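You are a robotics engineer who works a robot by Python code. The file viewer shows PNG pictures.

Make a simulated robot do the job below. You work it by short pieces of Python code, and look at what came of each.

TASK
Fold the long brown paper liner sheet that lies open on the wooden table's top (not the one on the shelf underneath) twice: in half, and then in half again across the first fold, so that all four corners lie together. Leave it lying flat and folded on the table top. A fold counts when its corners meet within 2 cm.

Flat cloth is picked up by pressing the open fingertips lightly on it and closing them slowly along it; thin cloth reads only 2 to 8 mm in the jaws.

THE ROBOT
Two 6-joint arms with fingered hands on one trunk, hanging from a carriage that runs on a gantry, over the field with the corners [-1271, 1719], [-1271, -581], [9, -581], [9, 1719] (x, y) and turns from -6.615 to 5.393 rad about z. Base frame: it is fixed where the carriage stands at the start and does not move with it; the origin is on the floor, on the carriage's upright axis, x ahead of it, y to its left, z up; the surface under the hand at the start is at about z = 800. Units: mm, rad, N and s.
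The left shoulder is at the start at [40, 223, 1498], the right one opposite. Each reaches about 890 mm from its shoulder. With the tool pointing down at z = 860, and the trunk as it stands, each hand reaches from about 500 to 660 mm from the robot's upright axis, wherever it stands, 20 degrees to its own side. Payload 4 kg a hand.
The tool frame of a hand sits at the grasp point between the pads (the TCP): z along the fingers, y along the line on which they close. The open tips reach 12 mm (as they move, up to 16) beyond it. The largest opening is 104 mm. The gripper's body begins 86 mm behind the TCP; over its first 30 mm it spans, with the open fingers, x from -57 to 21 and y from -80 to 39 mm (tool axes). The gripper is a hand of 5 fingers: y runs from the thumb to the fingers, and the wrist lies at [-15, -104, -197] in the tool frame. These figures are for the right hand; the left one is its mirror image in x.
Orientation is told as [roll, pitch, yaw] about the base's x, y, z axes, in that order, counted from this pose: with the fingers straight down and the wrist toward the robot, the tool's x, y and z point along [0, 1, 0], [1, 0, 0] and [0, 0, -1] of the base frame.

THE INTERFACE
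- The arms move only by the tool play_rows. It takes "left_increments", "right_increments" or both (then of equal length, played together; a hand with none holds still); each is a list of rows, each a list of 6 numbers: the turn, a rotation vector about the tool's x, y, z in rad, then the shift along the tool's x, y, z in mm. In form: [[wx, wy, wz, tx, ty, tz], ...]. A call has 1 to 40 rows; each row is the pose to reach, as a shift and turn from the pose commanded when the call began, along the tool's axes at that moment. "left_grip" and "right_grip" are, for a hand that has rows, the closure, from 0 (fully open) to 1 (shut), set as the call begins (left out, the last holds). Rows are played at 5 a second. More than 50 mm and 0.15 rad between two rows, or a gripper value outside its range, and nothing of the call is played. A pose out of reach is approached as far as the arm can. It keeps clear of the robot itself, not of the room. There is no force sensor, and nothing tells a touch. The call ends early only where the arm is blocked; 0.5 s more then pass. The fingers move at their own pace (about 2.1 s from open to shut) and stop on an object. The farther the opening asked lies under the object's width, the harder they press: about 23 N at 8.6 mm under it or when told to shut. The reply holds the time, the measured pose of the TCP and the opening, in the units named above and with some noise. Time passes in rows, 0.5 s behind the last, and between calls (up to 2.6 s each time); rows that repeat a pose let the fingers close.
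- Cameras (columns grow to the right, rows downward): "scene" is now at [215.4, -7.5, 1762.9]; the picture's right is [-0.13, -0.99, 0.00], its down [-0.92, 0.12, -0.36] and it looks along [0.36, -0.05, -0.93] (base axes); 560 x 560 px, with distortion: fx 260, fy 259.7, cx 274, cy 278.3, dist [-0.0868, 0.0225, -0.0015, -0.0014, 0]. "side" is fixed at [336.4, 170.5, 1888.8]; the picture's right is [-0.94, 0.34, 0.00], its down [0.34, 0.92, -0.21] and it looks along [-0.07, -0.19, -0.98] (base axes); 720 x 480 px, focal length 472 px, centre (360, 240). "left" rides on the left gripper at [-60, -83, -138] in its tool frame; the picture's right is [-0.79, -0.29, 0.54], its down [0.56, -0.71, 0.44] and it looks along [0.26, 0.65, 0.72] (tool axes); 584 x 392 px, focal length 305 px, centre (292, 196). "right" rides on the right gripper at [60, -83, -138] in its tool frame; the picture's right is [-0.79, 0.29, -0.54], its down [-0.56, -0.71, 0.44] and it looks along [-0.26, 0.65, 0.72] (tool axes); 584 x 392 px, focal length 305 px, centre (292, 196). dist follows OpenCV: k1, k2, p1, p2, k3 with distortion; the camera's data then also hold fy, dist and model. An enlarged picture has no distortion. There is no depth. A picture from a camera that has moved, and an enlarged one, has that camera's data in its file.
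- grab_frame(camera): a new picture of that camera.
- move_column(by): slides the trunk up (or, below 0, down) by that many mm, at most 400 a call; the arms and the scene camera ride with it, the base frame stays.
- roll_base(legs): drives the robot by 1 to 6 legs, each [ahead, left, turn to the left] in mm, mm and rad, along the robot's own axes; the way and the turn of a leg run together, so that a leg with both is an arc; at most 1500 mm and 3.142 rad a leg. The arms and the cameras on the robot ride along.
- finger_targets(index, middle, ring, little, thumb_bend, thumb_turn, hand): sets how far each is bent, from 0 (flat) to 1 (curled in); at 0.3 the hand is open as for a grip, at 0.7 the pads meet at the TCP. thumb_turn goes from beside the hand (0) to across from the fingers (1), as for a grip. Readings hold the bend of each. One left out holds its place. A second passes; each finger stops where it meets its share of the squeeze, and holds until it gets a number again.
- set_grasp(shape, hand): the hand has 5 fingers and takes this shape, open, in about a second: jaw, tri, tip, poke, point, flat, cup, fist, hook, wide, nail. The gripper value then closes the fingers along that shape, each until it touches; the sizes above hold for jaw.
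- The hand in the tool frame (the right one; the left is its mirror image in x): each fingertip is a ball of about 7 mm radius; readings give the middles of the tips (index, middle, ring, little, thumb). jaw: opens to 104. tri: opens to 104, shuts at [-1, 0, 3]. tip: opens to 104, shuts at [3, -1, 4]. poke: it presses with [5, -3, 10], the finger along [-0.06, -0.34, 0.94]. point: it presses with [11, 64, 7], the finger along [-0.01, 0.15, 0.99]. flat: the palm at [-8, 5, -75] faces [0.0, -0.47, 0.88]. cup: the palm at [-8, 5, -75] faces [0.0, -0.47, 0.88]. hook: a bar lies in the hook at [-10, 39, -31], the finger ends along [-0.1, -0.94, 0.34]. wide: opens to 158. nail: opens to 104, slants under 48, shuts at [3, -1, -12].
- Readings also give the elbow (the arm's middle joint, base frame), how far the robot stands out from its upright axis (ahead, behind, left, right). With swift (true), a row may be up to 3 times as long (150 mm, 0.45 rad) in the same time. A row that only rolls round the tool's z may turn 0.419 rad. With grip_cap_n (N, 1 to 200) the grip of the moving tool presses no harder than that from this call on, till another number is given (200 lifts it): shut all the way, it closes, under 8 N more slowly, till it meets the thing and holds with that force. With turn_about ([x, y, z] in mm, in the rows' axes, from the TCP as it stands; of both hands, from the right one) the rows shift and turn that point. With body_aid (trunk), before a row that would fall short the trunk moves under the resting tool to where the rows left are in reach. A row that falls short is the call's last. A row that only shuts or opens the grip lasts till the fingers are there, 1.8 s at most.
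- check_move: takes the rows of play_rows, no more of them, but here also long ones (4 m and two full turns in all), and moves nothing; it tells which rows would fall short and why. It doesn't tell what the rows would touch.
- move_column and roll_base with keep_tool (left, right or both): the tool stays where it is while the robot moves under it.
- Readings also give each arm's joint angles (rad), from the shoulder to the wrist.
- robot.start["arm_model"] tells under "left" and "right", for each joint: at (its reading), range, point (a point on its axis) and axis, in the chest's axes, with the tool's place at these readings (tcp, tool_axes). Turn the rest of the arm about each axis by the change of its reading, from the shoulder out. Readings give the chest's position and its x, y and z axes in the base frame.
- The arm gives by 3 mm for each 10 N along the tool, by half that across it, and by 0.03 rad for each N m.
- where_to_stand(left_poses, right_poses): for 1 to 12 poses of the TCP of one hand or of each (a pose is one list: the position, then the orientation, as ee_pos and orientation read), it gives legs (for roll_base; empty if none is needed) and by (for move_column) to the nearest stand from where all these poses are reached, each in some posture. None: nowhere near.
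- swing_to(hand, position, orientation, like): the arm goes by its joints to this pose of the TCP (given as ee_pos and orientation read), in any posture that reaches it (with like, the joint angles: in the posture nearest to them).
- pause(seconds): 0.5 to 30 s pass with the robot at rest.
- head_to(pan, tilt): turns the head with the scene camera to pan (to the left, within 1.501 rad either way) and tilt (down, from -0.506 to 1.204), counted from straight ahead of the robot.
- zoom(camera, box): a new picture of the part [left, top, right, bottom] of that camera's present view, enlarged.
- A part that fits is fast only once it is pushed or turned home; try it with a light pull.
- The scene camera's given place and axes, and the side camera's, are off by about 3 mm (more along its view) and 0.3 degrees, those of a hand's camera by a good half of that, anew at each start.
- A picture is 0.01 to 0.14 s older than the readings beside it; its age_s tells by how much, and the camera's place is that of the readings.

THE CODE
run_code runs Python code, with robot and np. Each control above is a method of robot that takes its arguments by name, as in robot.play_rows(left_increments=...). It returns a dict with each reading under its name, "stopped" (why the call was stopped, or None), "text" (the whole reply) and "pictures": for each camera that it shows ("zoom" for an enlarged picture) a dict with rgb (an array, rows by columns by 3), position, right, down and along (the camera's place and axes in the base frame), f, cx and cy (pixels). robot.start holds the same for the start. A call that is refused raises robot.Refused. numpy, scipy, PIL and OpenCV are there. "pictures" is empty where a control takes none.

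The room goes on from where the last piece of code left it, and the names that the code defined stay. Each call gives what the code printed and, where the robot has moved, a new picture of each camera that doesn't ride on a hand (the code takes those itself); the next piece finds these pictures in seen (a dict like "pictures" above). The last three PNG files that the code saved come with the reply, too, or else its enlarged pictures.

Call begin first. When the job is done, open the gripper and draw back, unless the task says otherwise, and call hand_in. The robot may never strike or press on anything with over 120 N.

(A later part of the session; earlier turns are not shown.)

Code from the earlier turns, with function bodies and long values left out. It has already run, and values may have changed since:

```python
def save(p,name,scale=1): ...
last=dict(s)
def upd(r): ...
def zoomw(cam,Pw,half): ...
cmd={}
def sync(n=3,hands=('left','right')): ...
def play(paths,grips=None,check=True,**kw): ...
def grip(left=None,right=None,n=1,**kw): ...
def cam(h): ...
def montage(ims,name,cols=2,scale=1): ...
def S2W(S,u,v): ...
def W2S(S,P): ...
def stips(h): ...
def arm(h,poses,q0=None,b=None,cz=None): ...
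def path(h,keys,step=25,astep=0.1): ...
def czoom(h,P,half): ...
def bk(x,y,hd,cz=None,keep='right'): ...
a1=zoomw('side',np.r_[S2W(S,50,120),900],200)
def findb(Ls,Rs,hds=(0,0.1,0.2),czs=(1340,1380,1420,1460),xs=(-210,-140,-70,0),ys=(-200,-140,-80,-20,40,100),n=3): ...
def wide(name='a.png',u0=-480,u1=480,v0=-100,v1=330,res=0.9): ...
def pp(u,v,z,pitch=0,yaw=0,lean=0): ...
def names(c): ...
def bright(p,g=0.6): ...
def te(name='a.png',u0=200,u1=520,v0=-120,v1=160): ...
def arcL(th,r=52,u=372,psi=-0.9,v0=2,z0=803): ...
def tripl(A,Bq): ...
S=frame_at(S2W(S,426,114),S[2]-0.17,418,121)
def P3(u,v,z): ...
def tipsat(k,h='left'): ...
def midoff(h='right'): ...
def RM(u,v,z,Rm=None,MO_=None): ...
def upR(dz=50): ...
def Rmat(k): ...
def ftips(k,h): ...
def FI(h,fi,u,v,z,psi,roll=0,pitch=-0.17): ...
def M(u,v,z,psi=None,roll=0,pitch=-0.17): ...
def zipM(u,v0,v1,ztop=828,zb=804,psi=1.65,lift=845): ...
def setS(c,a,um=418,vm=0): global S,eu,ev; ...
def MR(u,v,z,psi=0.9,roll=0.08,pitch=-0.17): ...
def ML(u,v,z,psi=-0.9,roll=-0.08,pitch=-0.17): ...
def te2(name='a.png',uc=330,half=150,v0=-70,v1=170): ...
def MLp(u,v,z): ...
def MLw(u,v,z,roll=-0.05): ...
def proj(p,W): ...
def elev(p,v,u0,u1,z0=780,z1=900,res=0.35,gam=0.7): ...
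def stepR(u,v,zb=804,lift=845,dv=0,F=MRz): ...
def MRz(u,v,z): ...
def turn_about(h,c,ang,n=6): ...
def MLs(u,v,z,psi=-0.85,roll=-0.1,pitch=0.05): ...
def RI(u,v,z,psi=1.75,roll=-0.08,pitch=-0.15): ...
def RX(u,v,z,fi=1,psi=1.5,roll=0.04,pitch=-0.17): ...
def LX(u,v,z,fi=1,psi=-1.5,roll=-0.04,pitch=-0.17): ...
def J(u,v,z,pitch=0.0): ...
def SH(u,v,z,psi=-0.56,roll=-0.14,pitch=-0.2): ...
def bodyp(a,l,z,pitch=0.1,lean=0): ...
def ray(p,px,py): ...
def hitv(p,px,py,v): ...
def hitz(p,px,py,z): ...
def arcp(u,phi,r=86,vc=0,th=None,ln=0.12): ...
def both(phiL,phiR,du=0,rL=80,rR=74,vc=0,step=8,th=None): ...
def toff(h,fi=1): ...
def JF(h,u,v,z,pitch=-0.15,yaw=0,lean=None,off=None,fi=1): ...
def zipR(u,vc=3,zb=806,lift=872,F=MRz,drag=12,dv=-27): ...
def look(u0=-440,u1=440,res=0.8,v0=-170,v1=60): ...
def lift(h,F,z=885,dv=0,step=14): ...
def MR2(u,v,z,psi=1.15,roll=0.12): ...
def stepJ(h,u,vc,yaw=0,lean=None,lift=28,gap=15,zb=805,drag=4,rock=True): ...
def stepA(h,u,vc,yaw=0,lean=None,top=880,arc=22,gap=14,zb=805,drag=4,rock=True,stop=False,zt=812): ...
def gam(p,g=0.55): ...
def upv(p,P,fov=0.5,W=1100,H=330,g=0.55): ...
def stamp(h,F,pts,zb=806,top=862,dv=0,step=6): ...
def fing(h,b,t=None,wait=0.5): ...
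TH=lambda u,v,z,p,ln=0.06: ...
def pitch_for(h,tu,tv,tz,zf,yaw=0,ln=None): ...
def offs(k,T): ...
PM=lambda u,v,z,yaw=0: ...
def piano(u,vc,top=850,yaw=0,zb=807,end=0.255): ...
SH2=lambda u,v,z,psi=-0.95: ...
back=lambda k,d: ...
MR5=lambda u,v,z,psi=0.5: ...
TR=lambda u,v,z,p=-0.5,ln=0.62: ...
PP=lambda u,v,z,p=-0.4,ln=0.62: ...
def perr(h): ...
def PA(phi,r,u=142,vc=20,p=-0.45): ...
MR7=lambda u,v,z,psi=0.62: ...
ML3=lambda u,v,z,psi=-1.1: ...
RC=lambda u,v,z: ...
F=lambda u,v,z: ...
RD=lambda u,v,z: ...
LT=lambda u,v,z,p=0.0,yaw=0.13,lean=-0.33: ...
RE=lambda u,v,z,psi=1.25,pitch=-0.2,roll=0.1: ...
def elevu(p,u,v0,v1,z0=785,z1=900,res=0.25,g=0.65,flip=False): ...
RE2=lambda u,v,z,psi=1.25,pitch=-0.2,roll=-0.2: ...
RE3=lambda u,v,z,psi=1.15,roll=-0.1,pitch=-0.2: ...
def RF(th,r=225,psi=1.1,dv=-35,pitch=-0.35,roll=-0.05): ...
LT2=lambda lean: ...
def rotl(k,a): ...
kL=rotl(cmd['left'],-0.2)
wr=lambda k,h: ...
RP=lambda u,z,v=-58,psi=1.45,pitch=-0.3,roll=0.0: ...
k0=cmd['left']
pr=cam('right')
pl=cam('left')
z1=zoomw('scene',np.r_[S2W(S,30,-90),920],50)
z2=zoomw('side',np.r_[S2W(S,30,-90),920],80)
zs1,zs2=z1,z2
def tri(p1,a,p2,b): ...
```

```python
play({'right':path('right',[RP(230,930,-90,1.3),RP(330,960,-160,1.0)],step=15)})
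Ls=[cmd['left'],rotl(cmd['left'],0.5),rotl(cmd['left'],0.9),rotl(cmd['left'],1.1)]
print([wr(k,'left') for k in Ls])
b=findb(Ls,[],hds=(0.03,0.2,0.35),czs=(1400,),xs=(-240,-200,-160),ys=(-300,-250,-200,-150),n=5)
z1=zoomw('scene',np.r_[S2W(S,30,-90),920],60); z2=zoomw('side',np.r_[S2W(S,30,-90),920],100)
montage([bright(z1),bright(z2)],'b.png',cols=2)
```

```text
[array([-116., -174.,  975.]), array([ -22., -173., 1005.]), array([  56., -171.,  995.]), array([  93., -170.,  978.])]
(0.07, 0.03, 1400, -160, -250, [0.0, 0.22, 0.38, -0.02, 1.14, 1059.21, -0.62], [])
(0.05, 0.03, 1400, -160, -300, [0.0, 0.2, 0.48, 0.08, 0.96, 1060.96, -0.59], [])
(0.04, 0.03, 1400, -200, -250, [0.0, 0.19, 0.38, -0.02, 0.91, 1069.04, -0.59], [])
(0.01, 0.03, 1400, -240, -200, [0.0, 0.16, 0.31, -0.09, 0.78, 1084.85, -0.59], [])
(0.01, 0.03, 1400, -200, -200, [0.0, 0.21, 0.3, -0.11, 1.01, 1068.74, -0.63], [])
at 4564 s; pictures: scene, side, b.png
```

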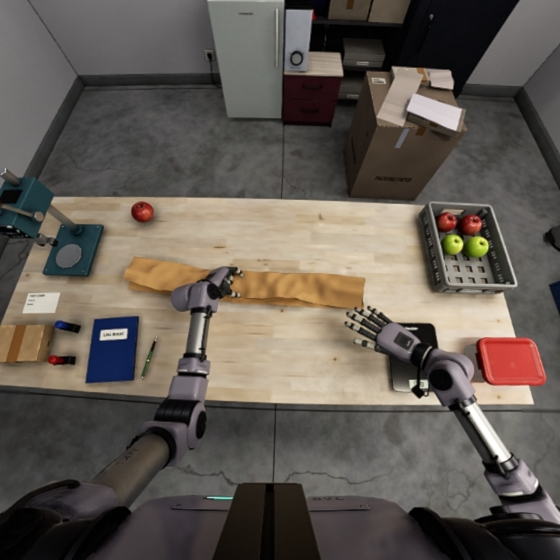

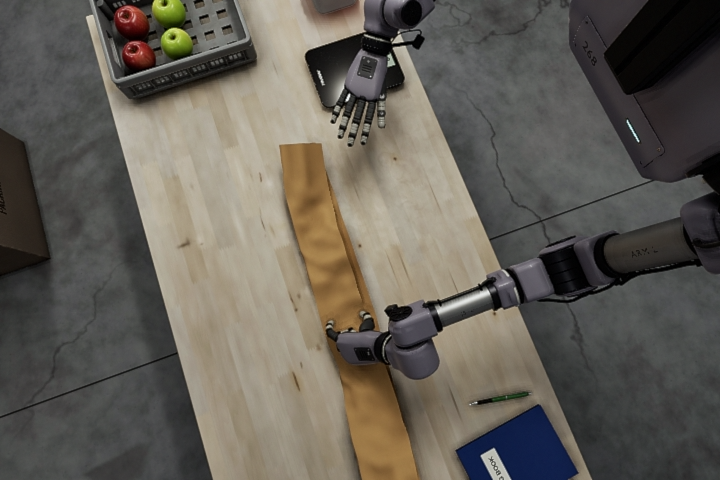

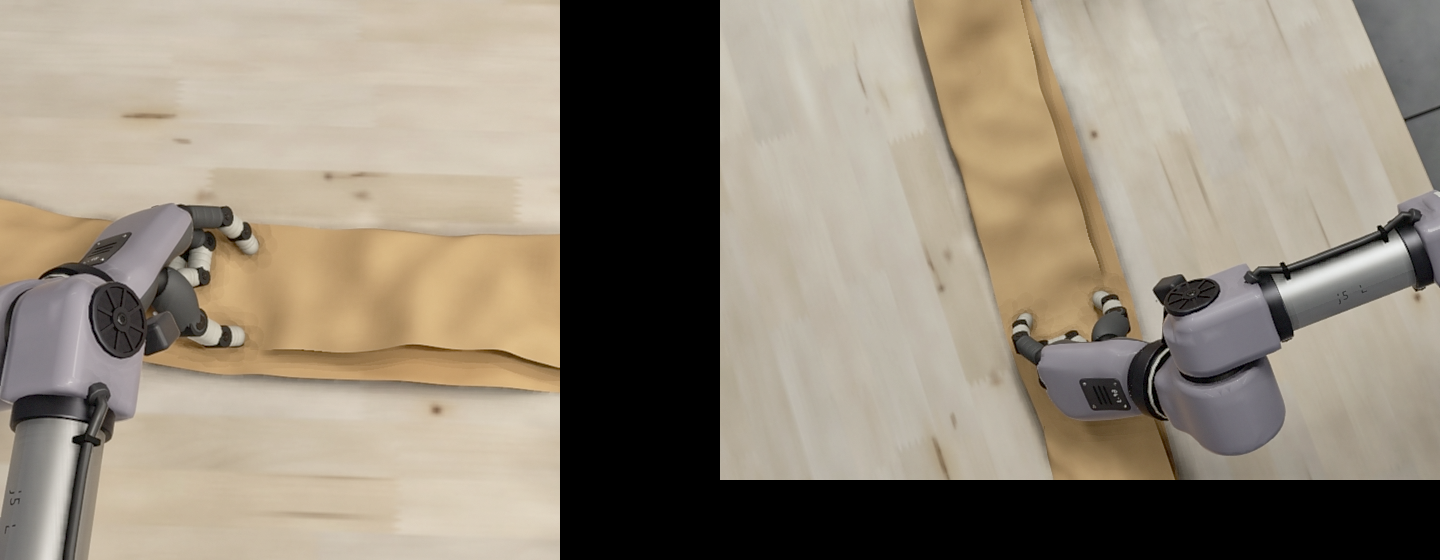

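```python
play({'right':path('right',[pp(440,-120,960,-0.35,1.0,0.0)],step=15)})
r=robot.set_grasp(shape='jaw',hand='right'); upd(r); sync()
play({'right':[cmd['right']]},{'right':0.0},check=False,grip_cap_n=200)
fing('right',0.2,0.72,1.0)
for i in range(5): print(i,toff('right',i).round(0))
oTR=toff('right',4)
RJ=lambda u,v,z,pitch=-0.5,yaw=1.5,lean=0.0: JF('right',u,v,z,pitch,yaw,lean,off=oTR)
ks=[RJ(450,-55,880),RJ(445,-55,815),RJ(390,-55,818)]
print(arm('right',ks).round(2))
for k in ks[1:]:
    for nm,o in (('wrist',[-15,-104,-197]),('cam',[60,-83,-138])): print(nm,(k[0]+k[1]@np.array(o)).round(0))
wide('w.png',-480,520,-200,110,res=0.95)
```

```text
0 [13. 75. -5.]
1 [-9. 76.  0.]
2 [-33.  76.  -7.]
3 [-57.  63. -24.]
4 [ 8. -5.  1.]
[[ 0.    0.15  0.38  0.48  0.51  0.    0.82  1.58 -1.63 -1.81]
 [ 0.13  0.05  0.19  0.73  0.42  0.    0.22  1.42 -1.63 -2.19]
 [ 0.02  0.01  0.09  0.79  0.35  0.    0.12  1.39 -1.52 -2.21]]
wrist [ 304. -528.  941.]
cam [ 238. -470.  900.]
wrist [ 309. -473.  944.]
cam [ 243. -415.  903.]
at 4572 s; pictures: scene, side, w.png
```

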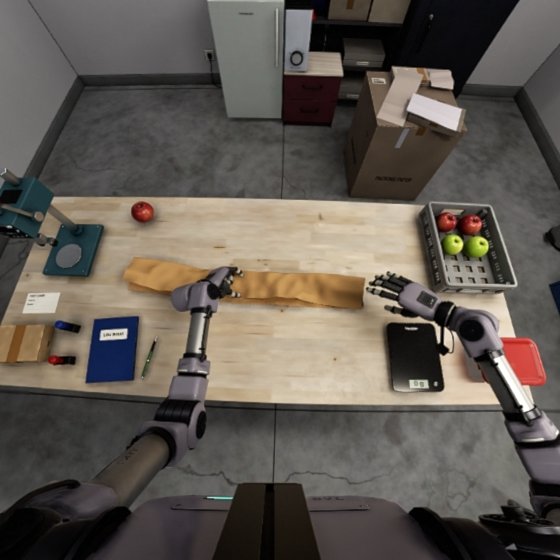

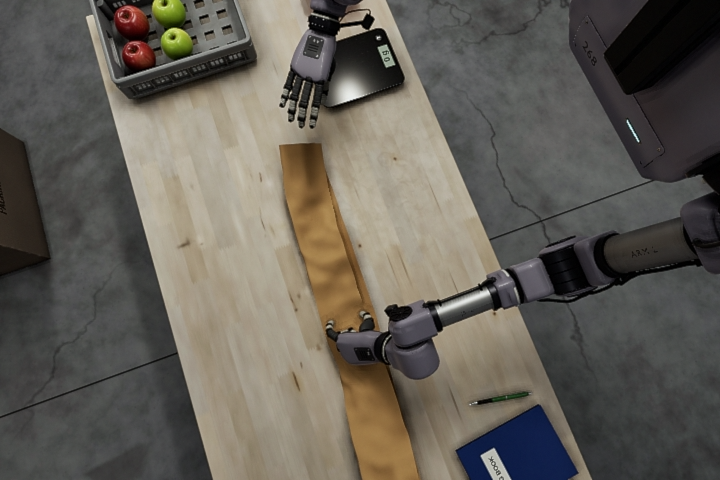

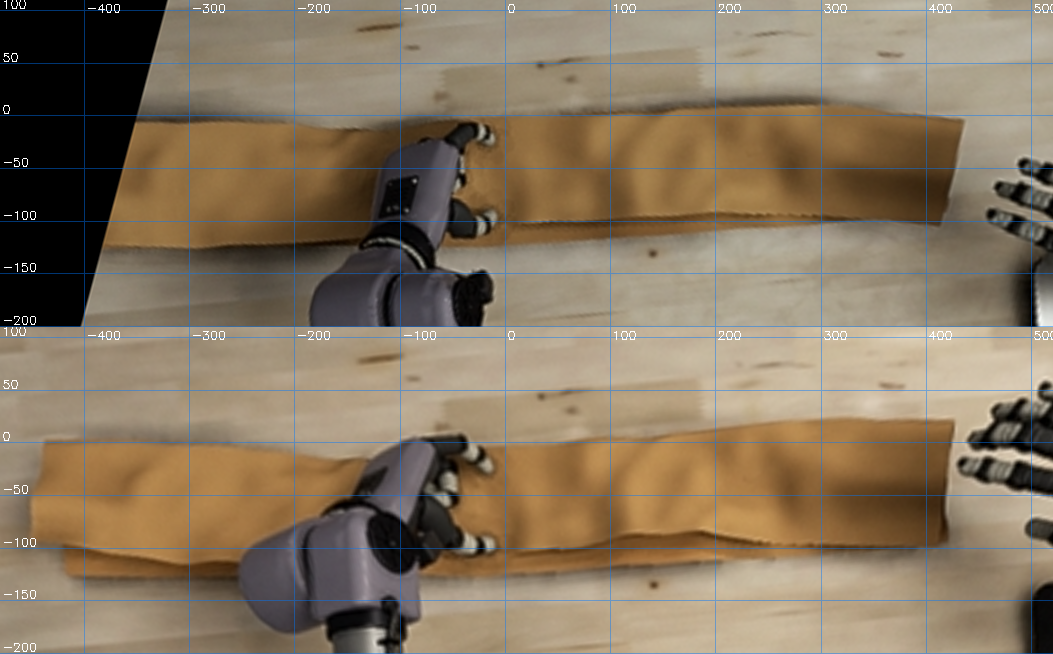

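```python
oTR=toff('right',4); print(oTR.round(1))
def RA(th,r=390,pitch=-0.5,yaw=1.45,v=-58):
    return RJ(1+r*np.cos(th),v,803+r*np.sin(th),pitch,yaw)
Rs=[RJ(445,-55,815,-0.5,1.4),RJ(390,-55,818,-0.5,1.4),RA(0.5,370,yaw=1.45),RA(1.0,385,-0.45),RA(1.33,395,-0.35)]
print([wr(k,'right') for k in Rs])
b=findb([cmd['left']],Rs,hds=(0.0,0.15,0.3,0.45),czs=(1400,1450,1500),xs=(-180,-140,-100,-60),ys=(-200,-160,-120,-80,-40,0),n=6)
```

```text
[ 7.5 -4.6  1.4]
[array([629., -64., 941.]), array([574., -64., 944.]), array([ 509.,  -58., 1107.]), array([ 386.,  -57., 1262.]), array([ 258.,  -55., 1339.])]
(-0.07, 0.3, 1400, -180, -80, [0.0, 0.28, 0.21, -0.19, 0.96, 1102.93, -0.9], [0.0, 0.21, 0.13, -0.18, 1.01, 1090.34, -0.99])
(-0.09, 0.45, 1450, -140, -120, [0.0, 0.06, 0.21, -0.19, 0.46, 1191.66, -0.73], [0.0, 0.2, 0.19, -0.17, 1.03, 1117.15, -0.66])
(-0.11, 0.3, 1450, -100, -40, [0.0, 0.33, 0.17, -0.23, 1.13, 1125.13, -0.85], [0.0, 0.16, 0.11, -0.17, 0.84, 1113.2, -0.73])
(-0.11, 0.45, 1400, -180, -120, [0.0, 0.12, 0.17, -0.23, 0.57, 1150.13, -0.82], [0.0, 0.19, 0.2, -0.07, 1.18, 1091.05, -0.65])
(-0.11, 0.45, 1400, -140, -120, [0.0, 0.26, 0.17, -0.23, 0.94, 1107.39, -0.97], [0.0, 0.12, 0.1, -0.18, 1.31, 1078.88, -0.48])
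(-0.12, 0.15, 1400, -140, 0, [0.0, 0.4, 0.16, -0.24, 1.34, 1072.46, -0.91], [0.0, 0.12, 0.02, -0.17, 0.72, 1092.41, -1.16])
at 4572 s; pictures: none, as the robot has not moved
```

```python
kpin=cmd['left']
bk(-172,-80,0.3,keep='left')
play({'left':path('left',[kpin],step=5,astep=0.05)})
print(stips('left'))
play({'right':path('right',[RJ(455,-55,940,-0.45,1.35),RJ(455,-55,860,-0.5,1.4),RJ(450,-55,818,-0.5,1.4)],step=15)})
print(stips('right'))
pz=czoom('right',np.r_[S2W(S,414,-55),835],150)
save(elevu(pz,413,-140,30),'a.png')
te2('b.png',380,150,-150,70)
```

```text
[-168.2, -80.8, 0.295] None [369.4 -52.2 960.6] [-18.4 -62.  811.1]
[[-14.0, -24.0, 810.0], [-53.0, -68.0, 847.0], [-71.0, -73.0, 847.0], [-86.0, -78.0, 844.0], [-14.0, -97.0, 809.0]]
[[382.0, -48.0, 861.0], [383.0, -25.0, 857.0], [390.0, -3.0, 863.0], [413.0, 18.0, 872.0], [449.0, -54.0, 818.0]]
at 4583 s; pictures: scene, side, a.png, b.png
```

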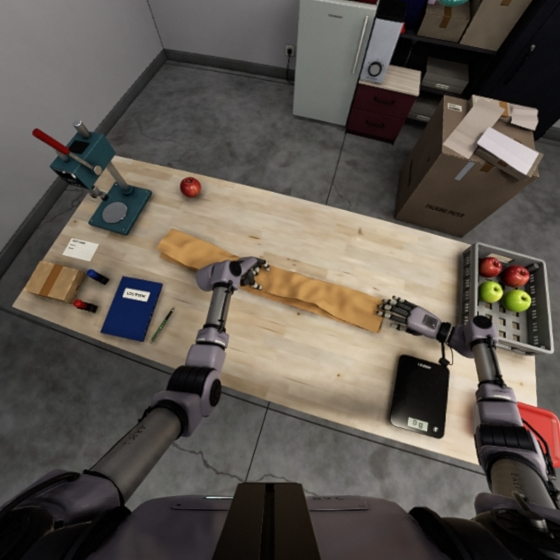

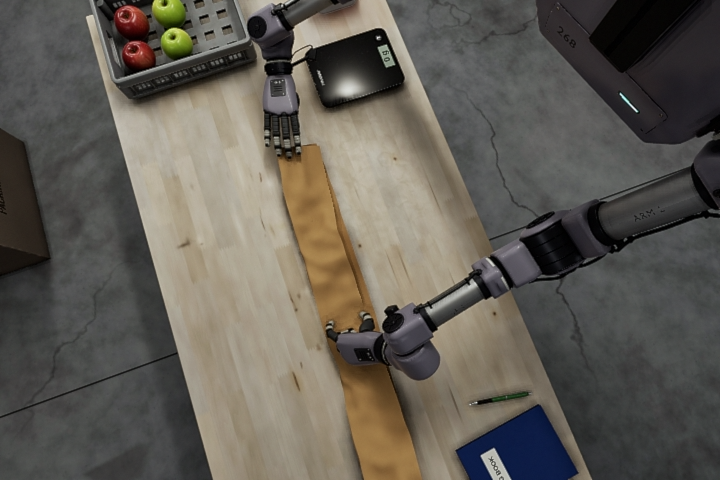

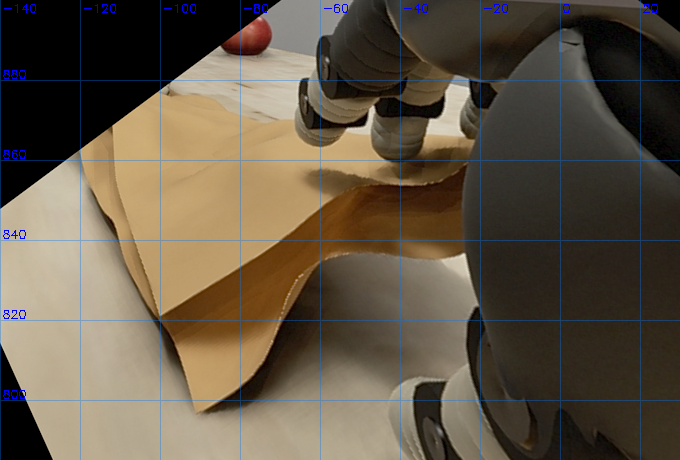

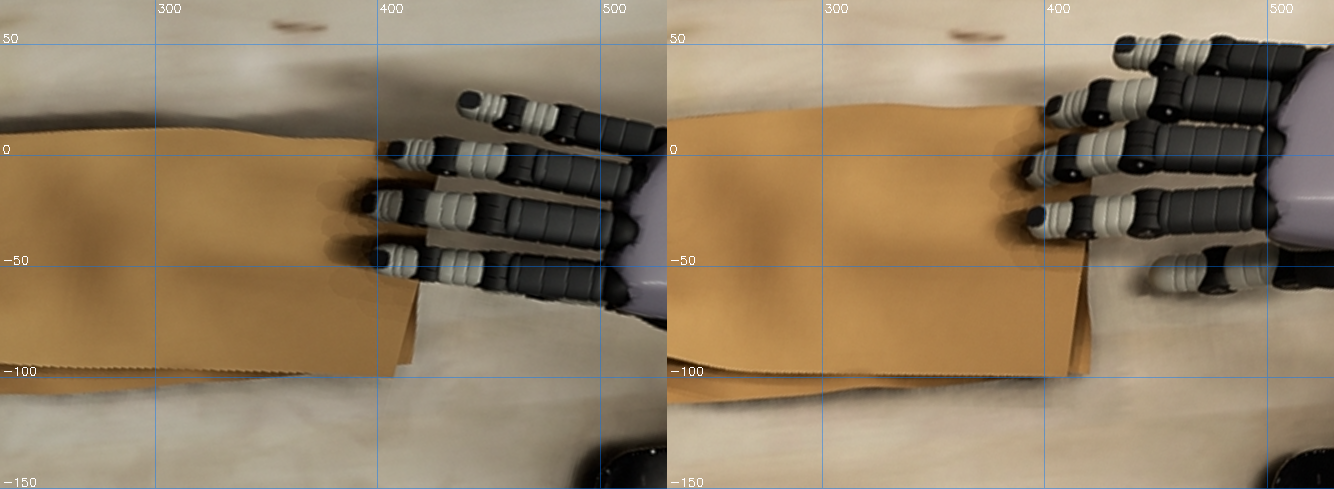

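```python
fing('right',0.06,None,0.5)
print(stips('right'))
play({'right':path('right',[RJ(440,-50,814,-0.5,1.4),RJ(388,-52,814,-0.5,1.42),RJ(384,-55,836,-0.5,1.42)],step=6)})
print(stips('right'))
pr=cam('right'); save(bright(pr),'a.png')
te2('b.png',380,150,-150,70)
```

```text
[[374.0, -48.0, 883.0], [369.0, -22.0, 879.0], [381.0, 1.0, 882.0], [409.0, 20.0, 883.0], [447.0, -53.0, 822.0]]
[[309.0, -51.0, 900.0], [303.0, -25.0, 896.0], [315.0, -1.0, 899.0], [344.0, 18.0, 902.0], [382.0, -55.0, 839.0]]
at 4589 s; pictures: scene, side, a.png, b.png
```

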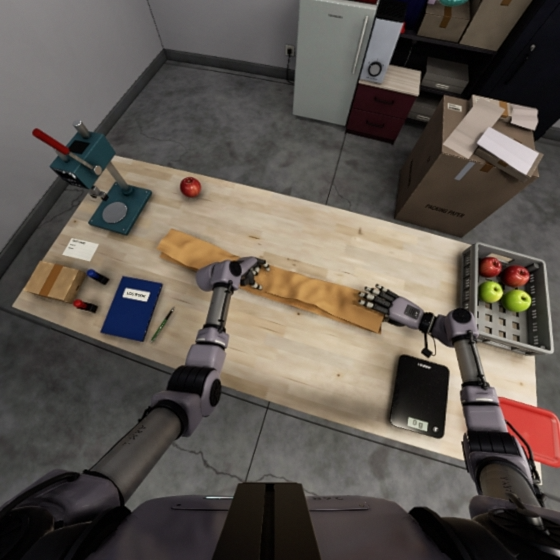

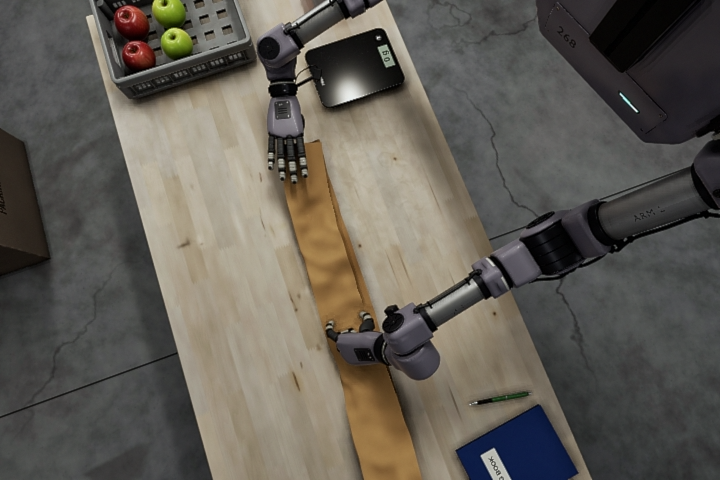

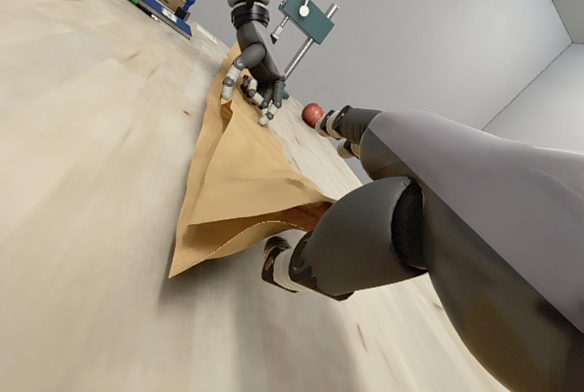

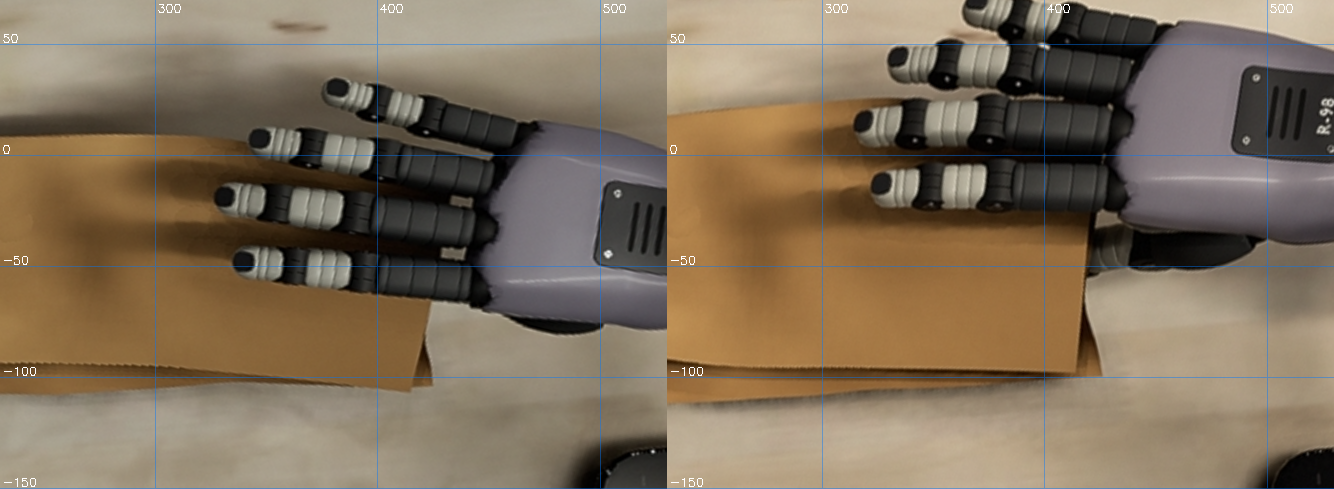

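```python
play({'right':path('right',[RJ(374,-55,865,-0.5,1.44),RJ(356,-55,900,-0.5,1.46)],step=6)})
fing('right',0.35,None,0.3)
play({'right':path('right',[RJ(345,-55,915,-0.5,1.46)],step=6)})
fing('right',0.55,None,0.3)
pr=cam('right'); a1=bright(pr)
r=grip(right=1.0,n=8,grip_cap_n=12)
print([ (k,last[k]) for k in last if 'right' in k and ('grip' in k or 'width' in k or 'bend' in k)])
print(stips('right'))
pr=cam('right'); montage([a1,bright(pr)],'a.png',cols=2)
te2('b.png',340,150,-150,90)
```

```text
Traceback (most recent call last):
  File "code649", line 3, in <module>
    fing('right',0.35,None,0.3)
    ~~~~^^^^^^^^^^^^^^^^^^^^^^^
  File "code582", line 8, in fing
    if wait: upd(robot.pause(seconds=wait))
                 ~~~~~~~~~~~^^^^^^^^^^^^^^
Refused: 0.3 is not a number from 0.5 to 30
at 4593 s; pictures: scene, side
```

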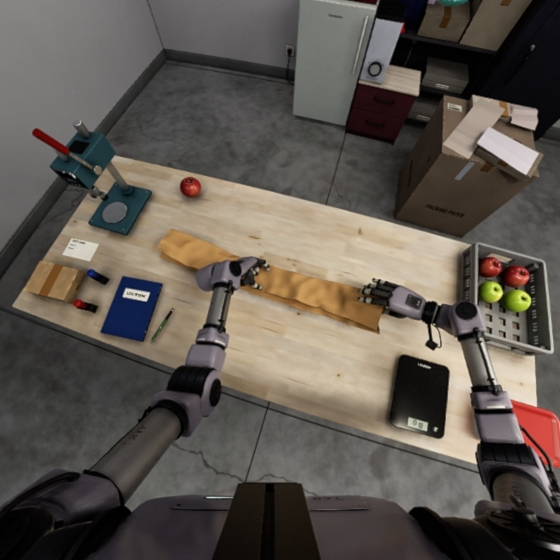

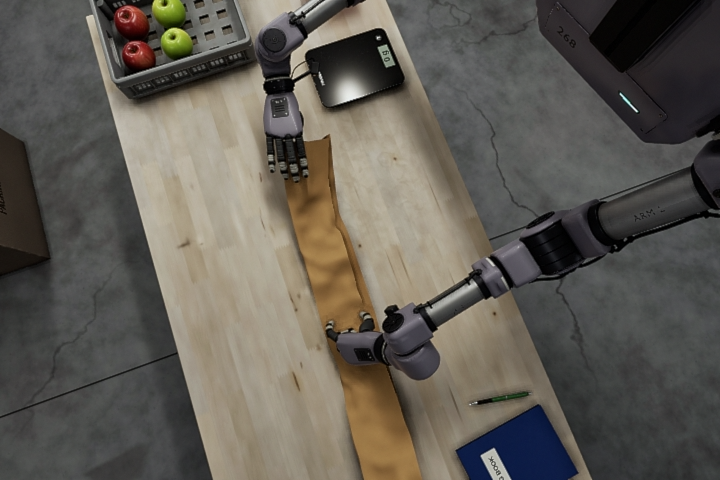

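```python
pr=cam('right'); a0=bright(pr)
play({'right':path('right',[RJ(346,-58,915,-0.5,1.46)],step=6)})
fing('right',0.52,None,0)
pr=cam('right'); a1=bright(pr)
montage([a0,a1],'a.png',cols=2)
print(stips('right'))
te2('b.png',340,150,-150,90)
```

```text
[[293.0, -55.0, 938.0], [314.0, -37.0, 929.0], [315.0, -18.0, 932.0], [316.0, 5.0, 950.0], [344.0, -57.0, 914.0]]
at 4596 s; pictures: scene, side, a.png, b.png
```

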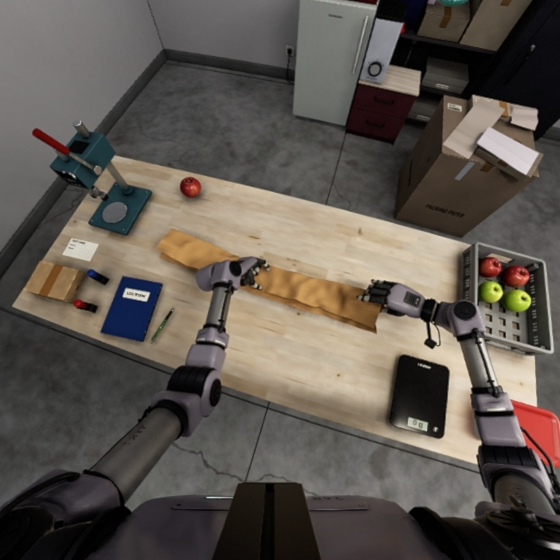

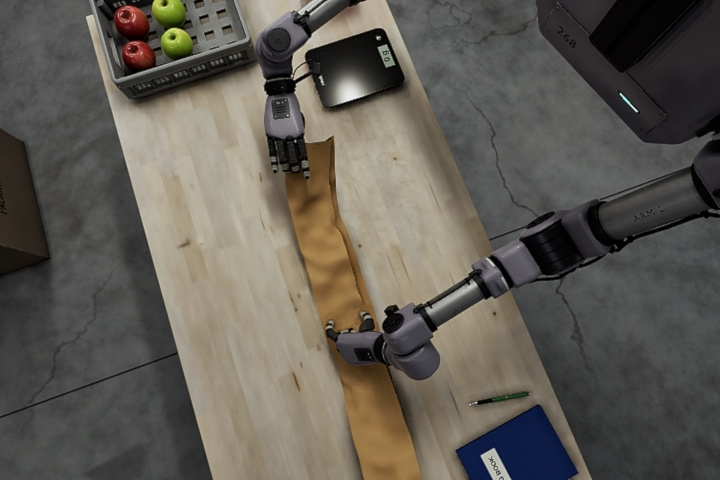

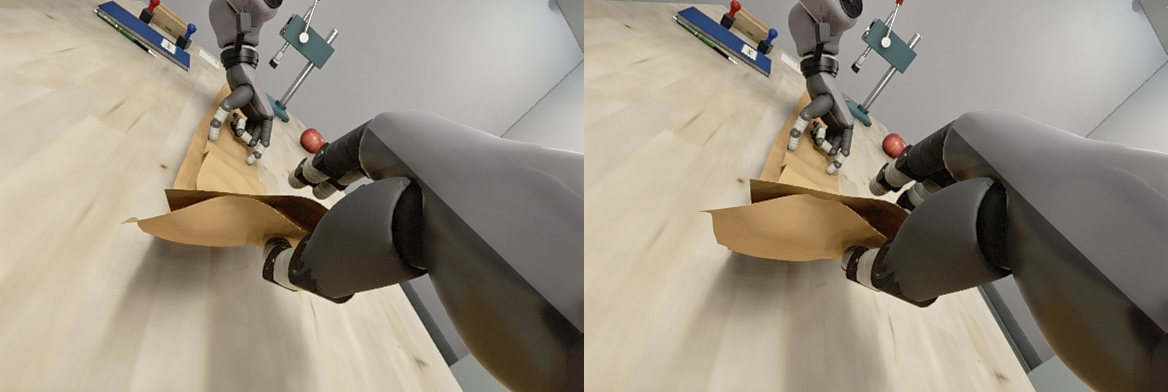

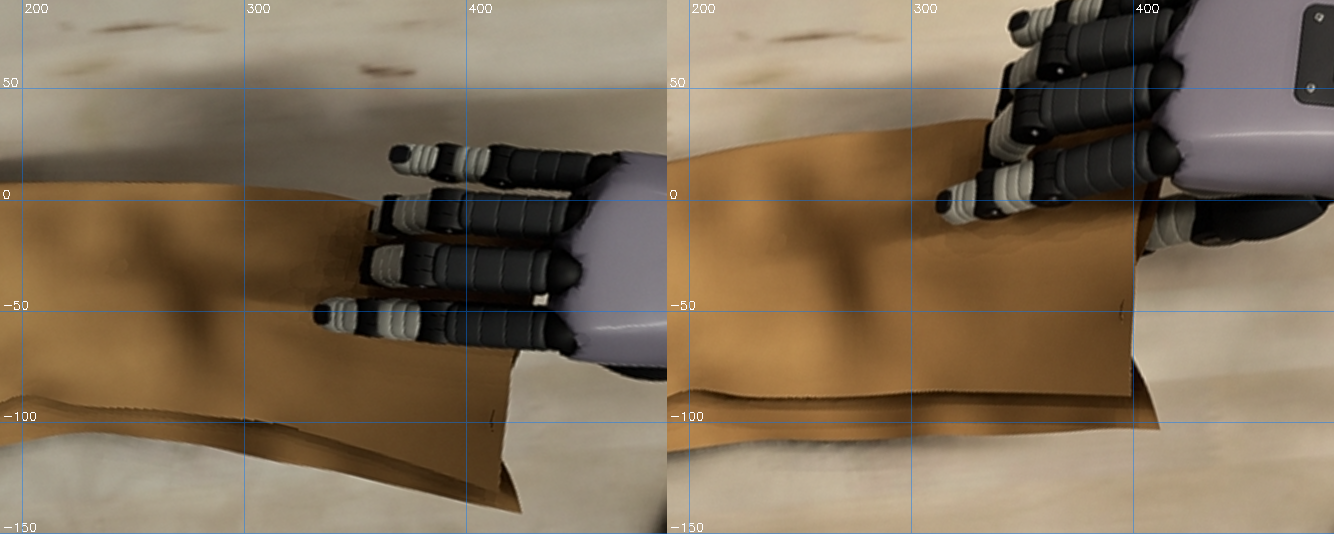

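```python
r=grip(right=1.0,n=12,grip_cap_n=12)
print(r['text'][:900])
print(stips('right'))
pr=cam('right'); save(bright(pr),'a.png')
te2('b.png',340,150,-150,90)
```

```text
clock: 4599.3
left_ee_pos: [345.7, 119.6, 810.1]
left_orientation: [-0.529, 0.051, 0.026]
left_gripper_width: 58.7
left_shape: tip
left_bend: [0.46, 0.94, 0.96, 0.97, 0.48, 1.0]
left_fingertips: [[-9.4, 37.3, 3.5], [10.2, -3.7, -48.5], [26.4, -6.6, -57.3], [41.9, -9.6, -63.2], [-0.2, -34.7, 2.8]]
left_joint angles: [0.377, -0.185, 0.0, 1.018, 0.492, -0.925, -0.26]
left_elbow: [-35.4, 127.7, 1098.5]
right_ee_pos: [325.3, -241.7, 917.4]
right_orientation: [-0.001, -0.494, 1.374]
right_gripper_width: 0.1
right_shape: jaw
right_bend: [0.65, 0.69, 0.71, 0.72, 0.32, 1.0]
right_fingertips: [[6.4, 10.3, 5.2], [-10.1, 7.2, 4.2], [-25.7, 0.8, 1.2], [-44.5, 1.4, -11.5], [-1.7, -4.3, 3.3]]
right_joint angles: [-0.101, 0.679, 0.0, 1.655, 1.772, -1.059, -1.36]
right_elbow: [-0.8, -489.5, 1131.2]
right joints allow a turn about the tool's z of: [3.142, -1.222]
trunk travel left (down, up): [-574.0, 226
[[329.0, -55.0, 918.0], [334.0, -39.0, 917.0], [343.0, -25.0, 917.0], [351.0, -7.0, 928.0], [344.0, -49.0, 912.0]]
at 4600 s; pictures: scene, side, a.png, b.png
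```

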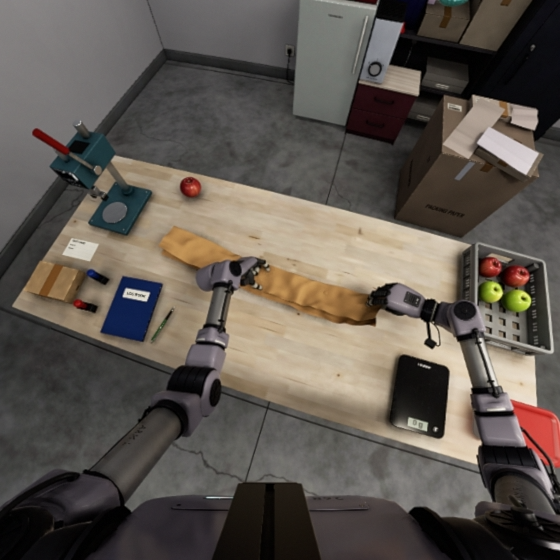

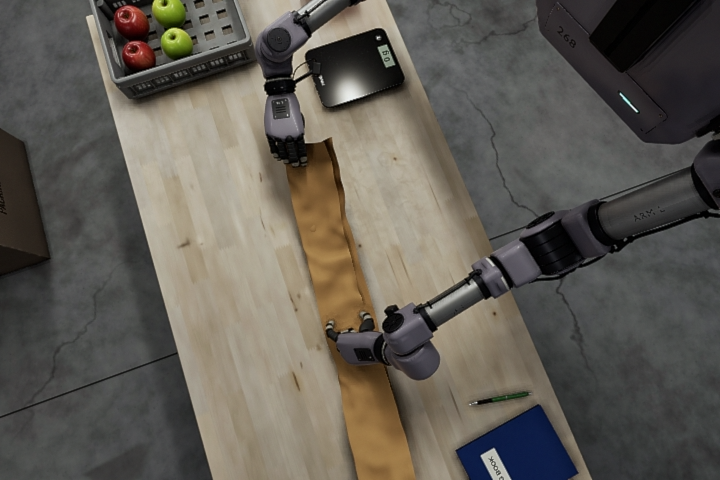

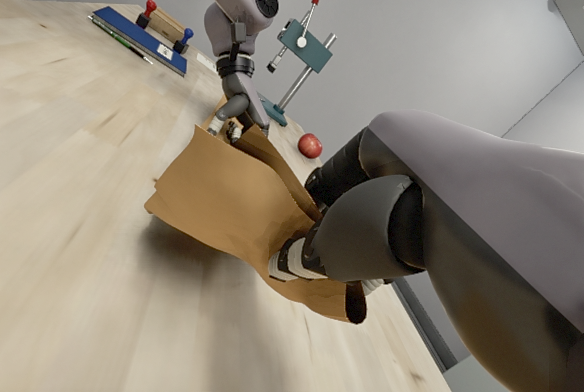

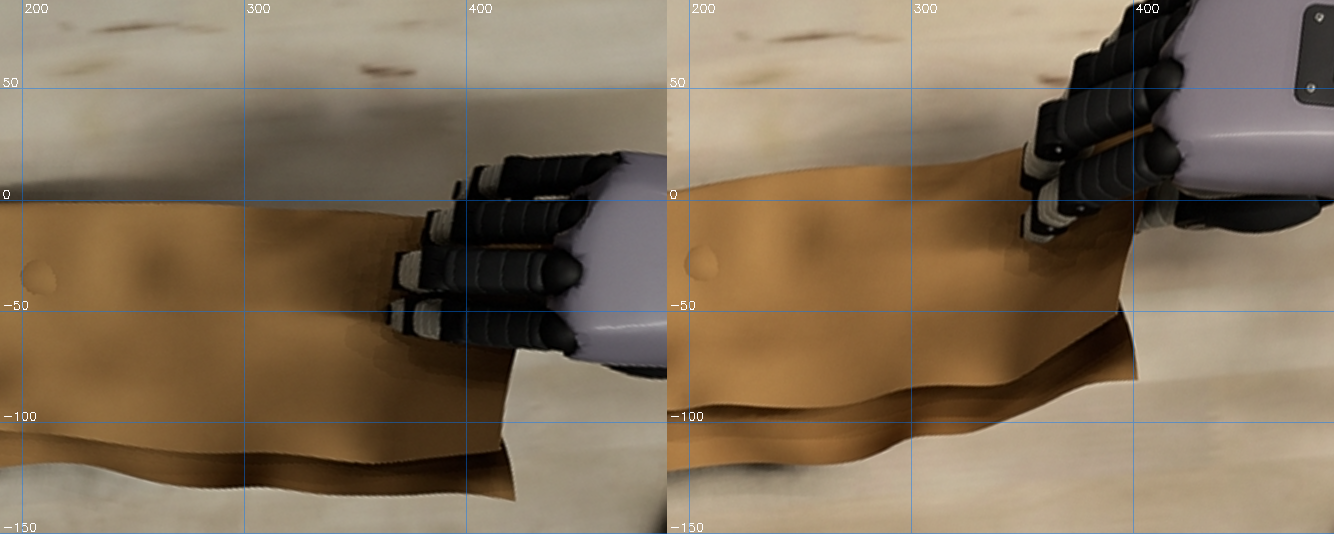

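```python
oP=np.array([-2.,1.,4.])
RK=lambda u,v,z,pitch=-0.5,yaw=1.5,lean=0.0: JF('right',u,v,z,pitch,yaw,lean,off=oP)
def RA(th,r,pitch,yaw=1.5,v=-45): return RK(1+r*np.cos(th),v,803+r*np.sin(th),pitch,yaw)
w=cmd['right'][0]+cmd['right'][1]@oP; print(W2S(S,w),w[2])
ks=[RA(0.5,355,-0.5),RA(0.75,355,-0.5),RA(1.0,358,-0.4),RA(1.15,360,-0.35)]
print(arm('right',ks).round(2))
play({'right':path('right',ks,step=12)})
pl=cam('left'); pr=cam('right'); montage([bright(pl),bright(pr)],'a.png',cols=2)
wide('w.png',-480,320,-200,110,res=0.85)
```

```text
(np.float64(340.92722098272225), np.float64(-47.87703358976)) 915.4030683552685
[[ 0.    0.34  0.69 -0.08  0.71  0.    1.83  1.72 -1.07 -1.17]
 [ 0.    0.32  0.48  0.    0.65  0.    2.03  1.54 -1.13 -0.87]
 [ 0.    0.33  0.37  0.22  0.32  0.    2.14  1.17 -1.51 -0.6 ]
 [ 0.    0.33  0.26  0.35  0.07  0.    2.12  0.94 -1.74 -0.58]]
at 4606 s; pictures: scene, side, a.png, w.png
```

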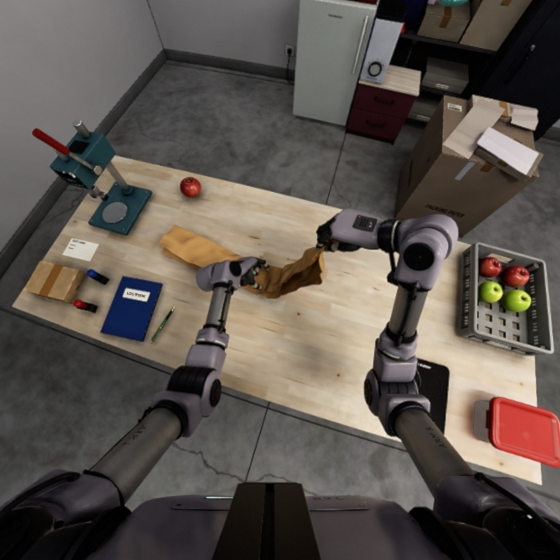

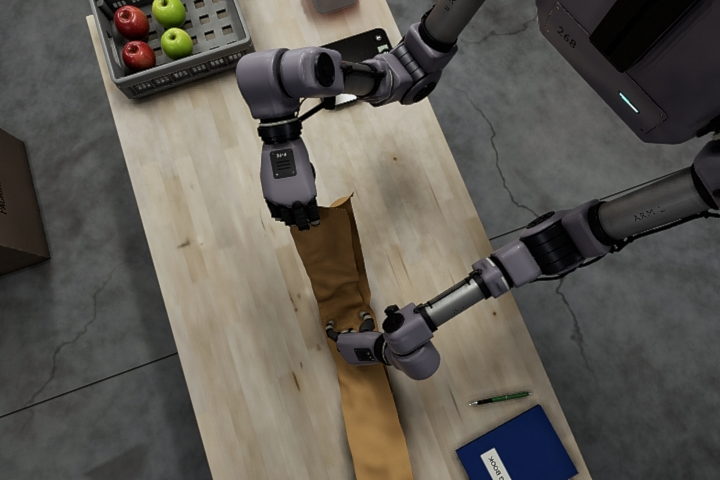

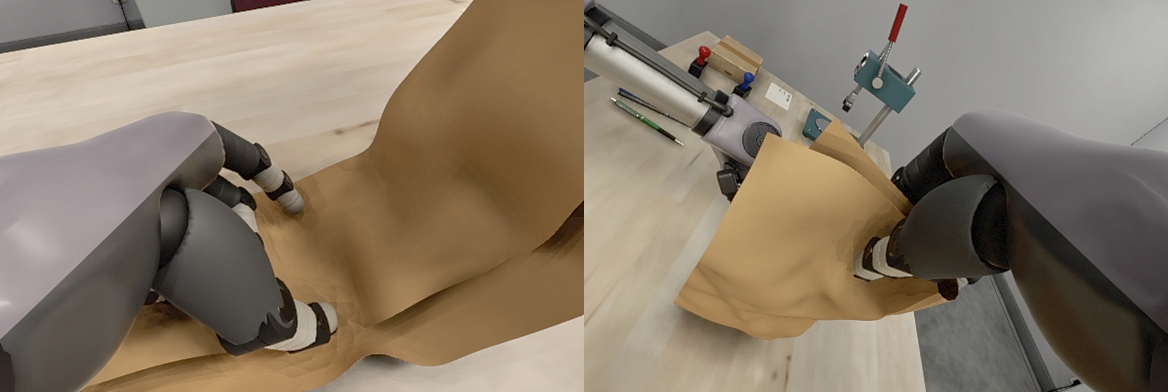

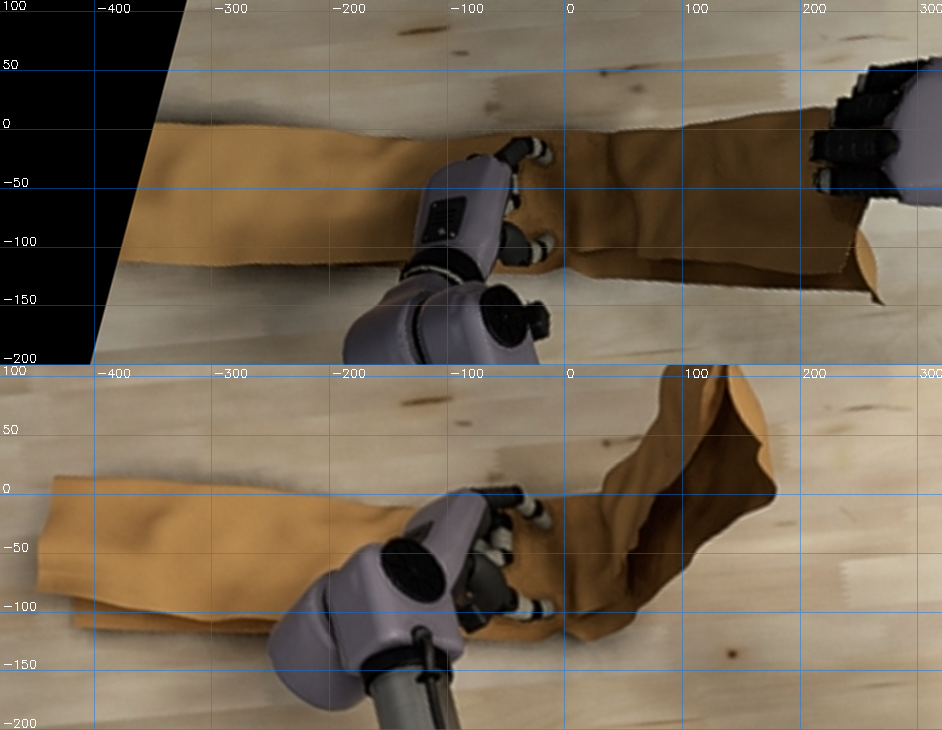

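```python
ks=[RA(1.25,364,-0.35),RA(1.35,368,-0.35)]
print(arm('right',ks).round(2))
play({'right':path('right',ks,step=8)})
a1=bright(cam('left'))
play({'right':path('right',[RA(1.35,376,-0.35)],step=3)})
a2=bright(cam('left'))
montage([a1,a2],'a.png',cols=2)
print(perr('right'),perr('left'))
wide('w.png',-480,320,-200,110,res=0.85)
```

```text
[[ 0.    0.33  0.19  0.42 -0.07  0.    2.09  0.81 -1.82 -0.6 ]
 [ 0.    0.33  0.15  0.48 -0.21  0.    2.03  0.68 -1.86 -0.64]]
[-0.8, -0.8, -0.3] [-1.5, -1.7, -0.1]
at 4610 s; pictures: scene, side, a.png, w.png
```

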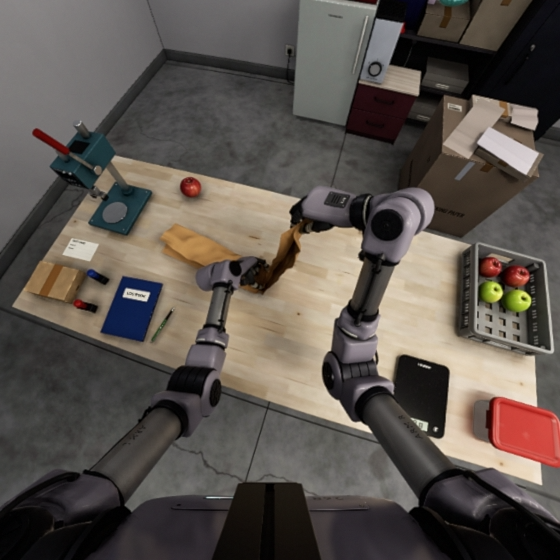

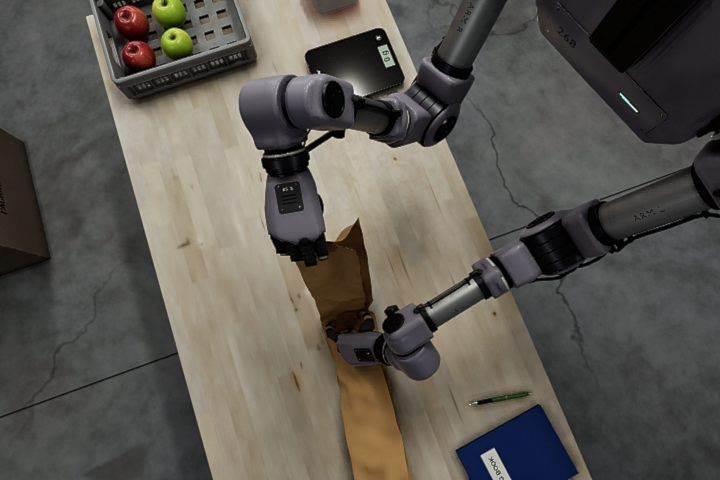

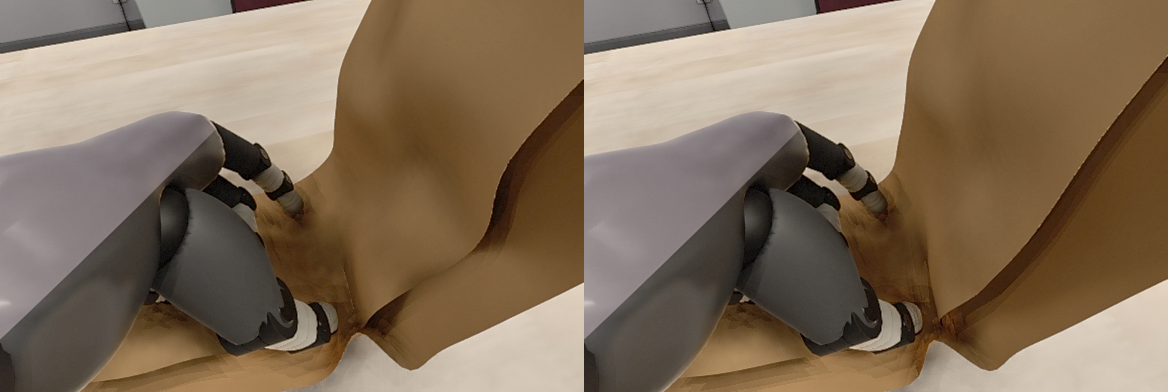

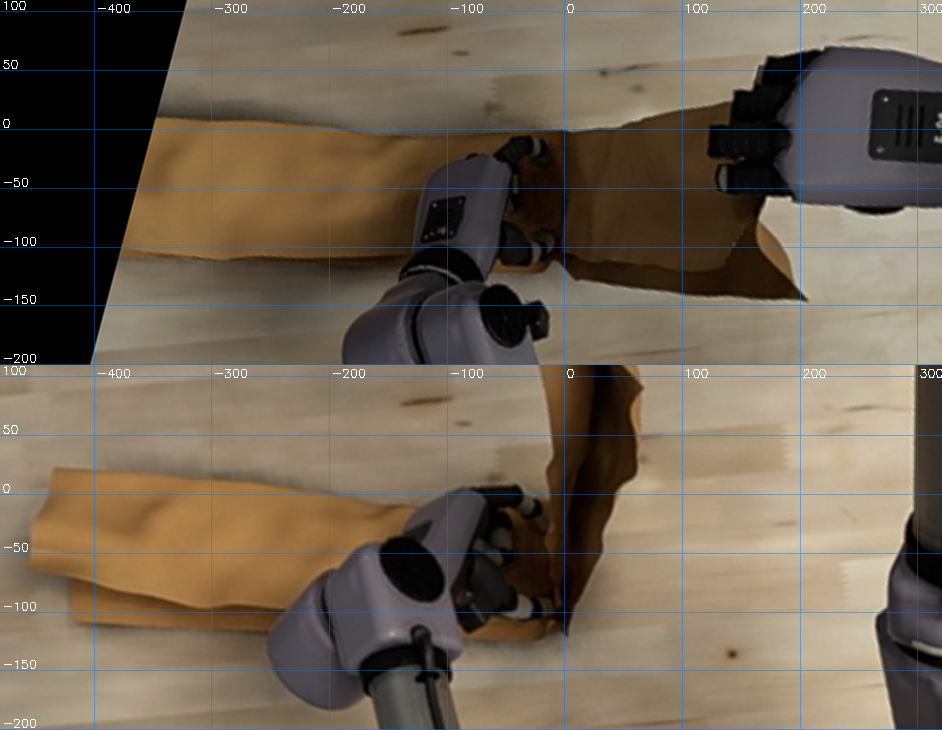

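```python
ks=[RA(1.42,379,-0.45),RA(1.47,381,-0.52)]
print(arm('right',ks).round(2))
try: play({'right':path('right',ks,step=5)})
except Exception as e: print(e)
pl=cam('left'); a2=bright(pl)
pz=czoom('left',np.r_[S2W(S,0,-90),815],110)
montage([a2,bright(pz)],'a.png',cols=2)
print(perr('right'),perr('left'),stips('left'))
z1=zoomw('scene',np.r_[S2W(S,0,-80),880],55); z2=zoomw('side',np.r_[S2W(S,30,-60),900],100)
montage([bright(z1),bright(z2)],'b.png',cols=2)
```

```text
[[ 0.    0.35  0.17  0.48 -0.23  0.    2.03  0.72 -1.78 -0.64]
 [ 0.    0.36  0.14  0.47 -0.26  0.    2.01  0.73 -1.71 -0.66]]
[-0.1, -0.1, -0.7] [-1.4, -1.7, -0.3] [[-15.0, -26.0, 810.0], [-53.0, -70.0, 847.0], [-71.0, -75.0, 847.0], [-87.0, -80.0, 844.0], [-14.0, -97.0, 811.0]]
at 4614 s; pictures: scene, side, a.png, b.png
```

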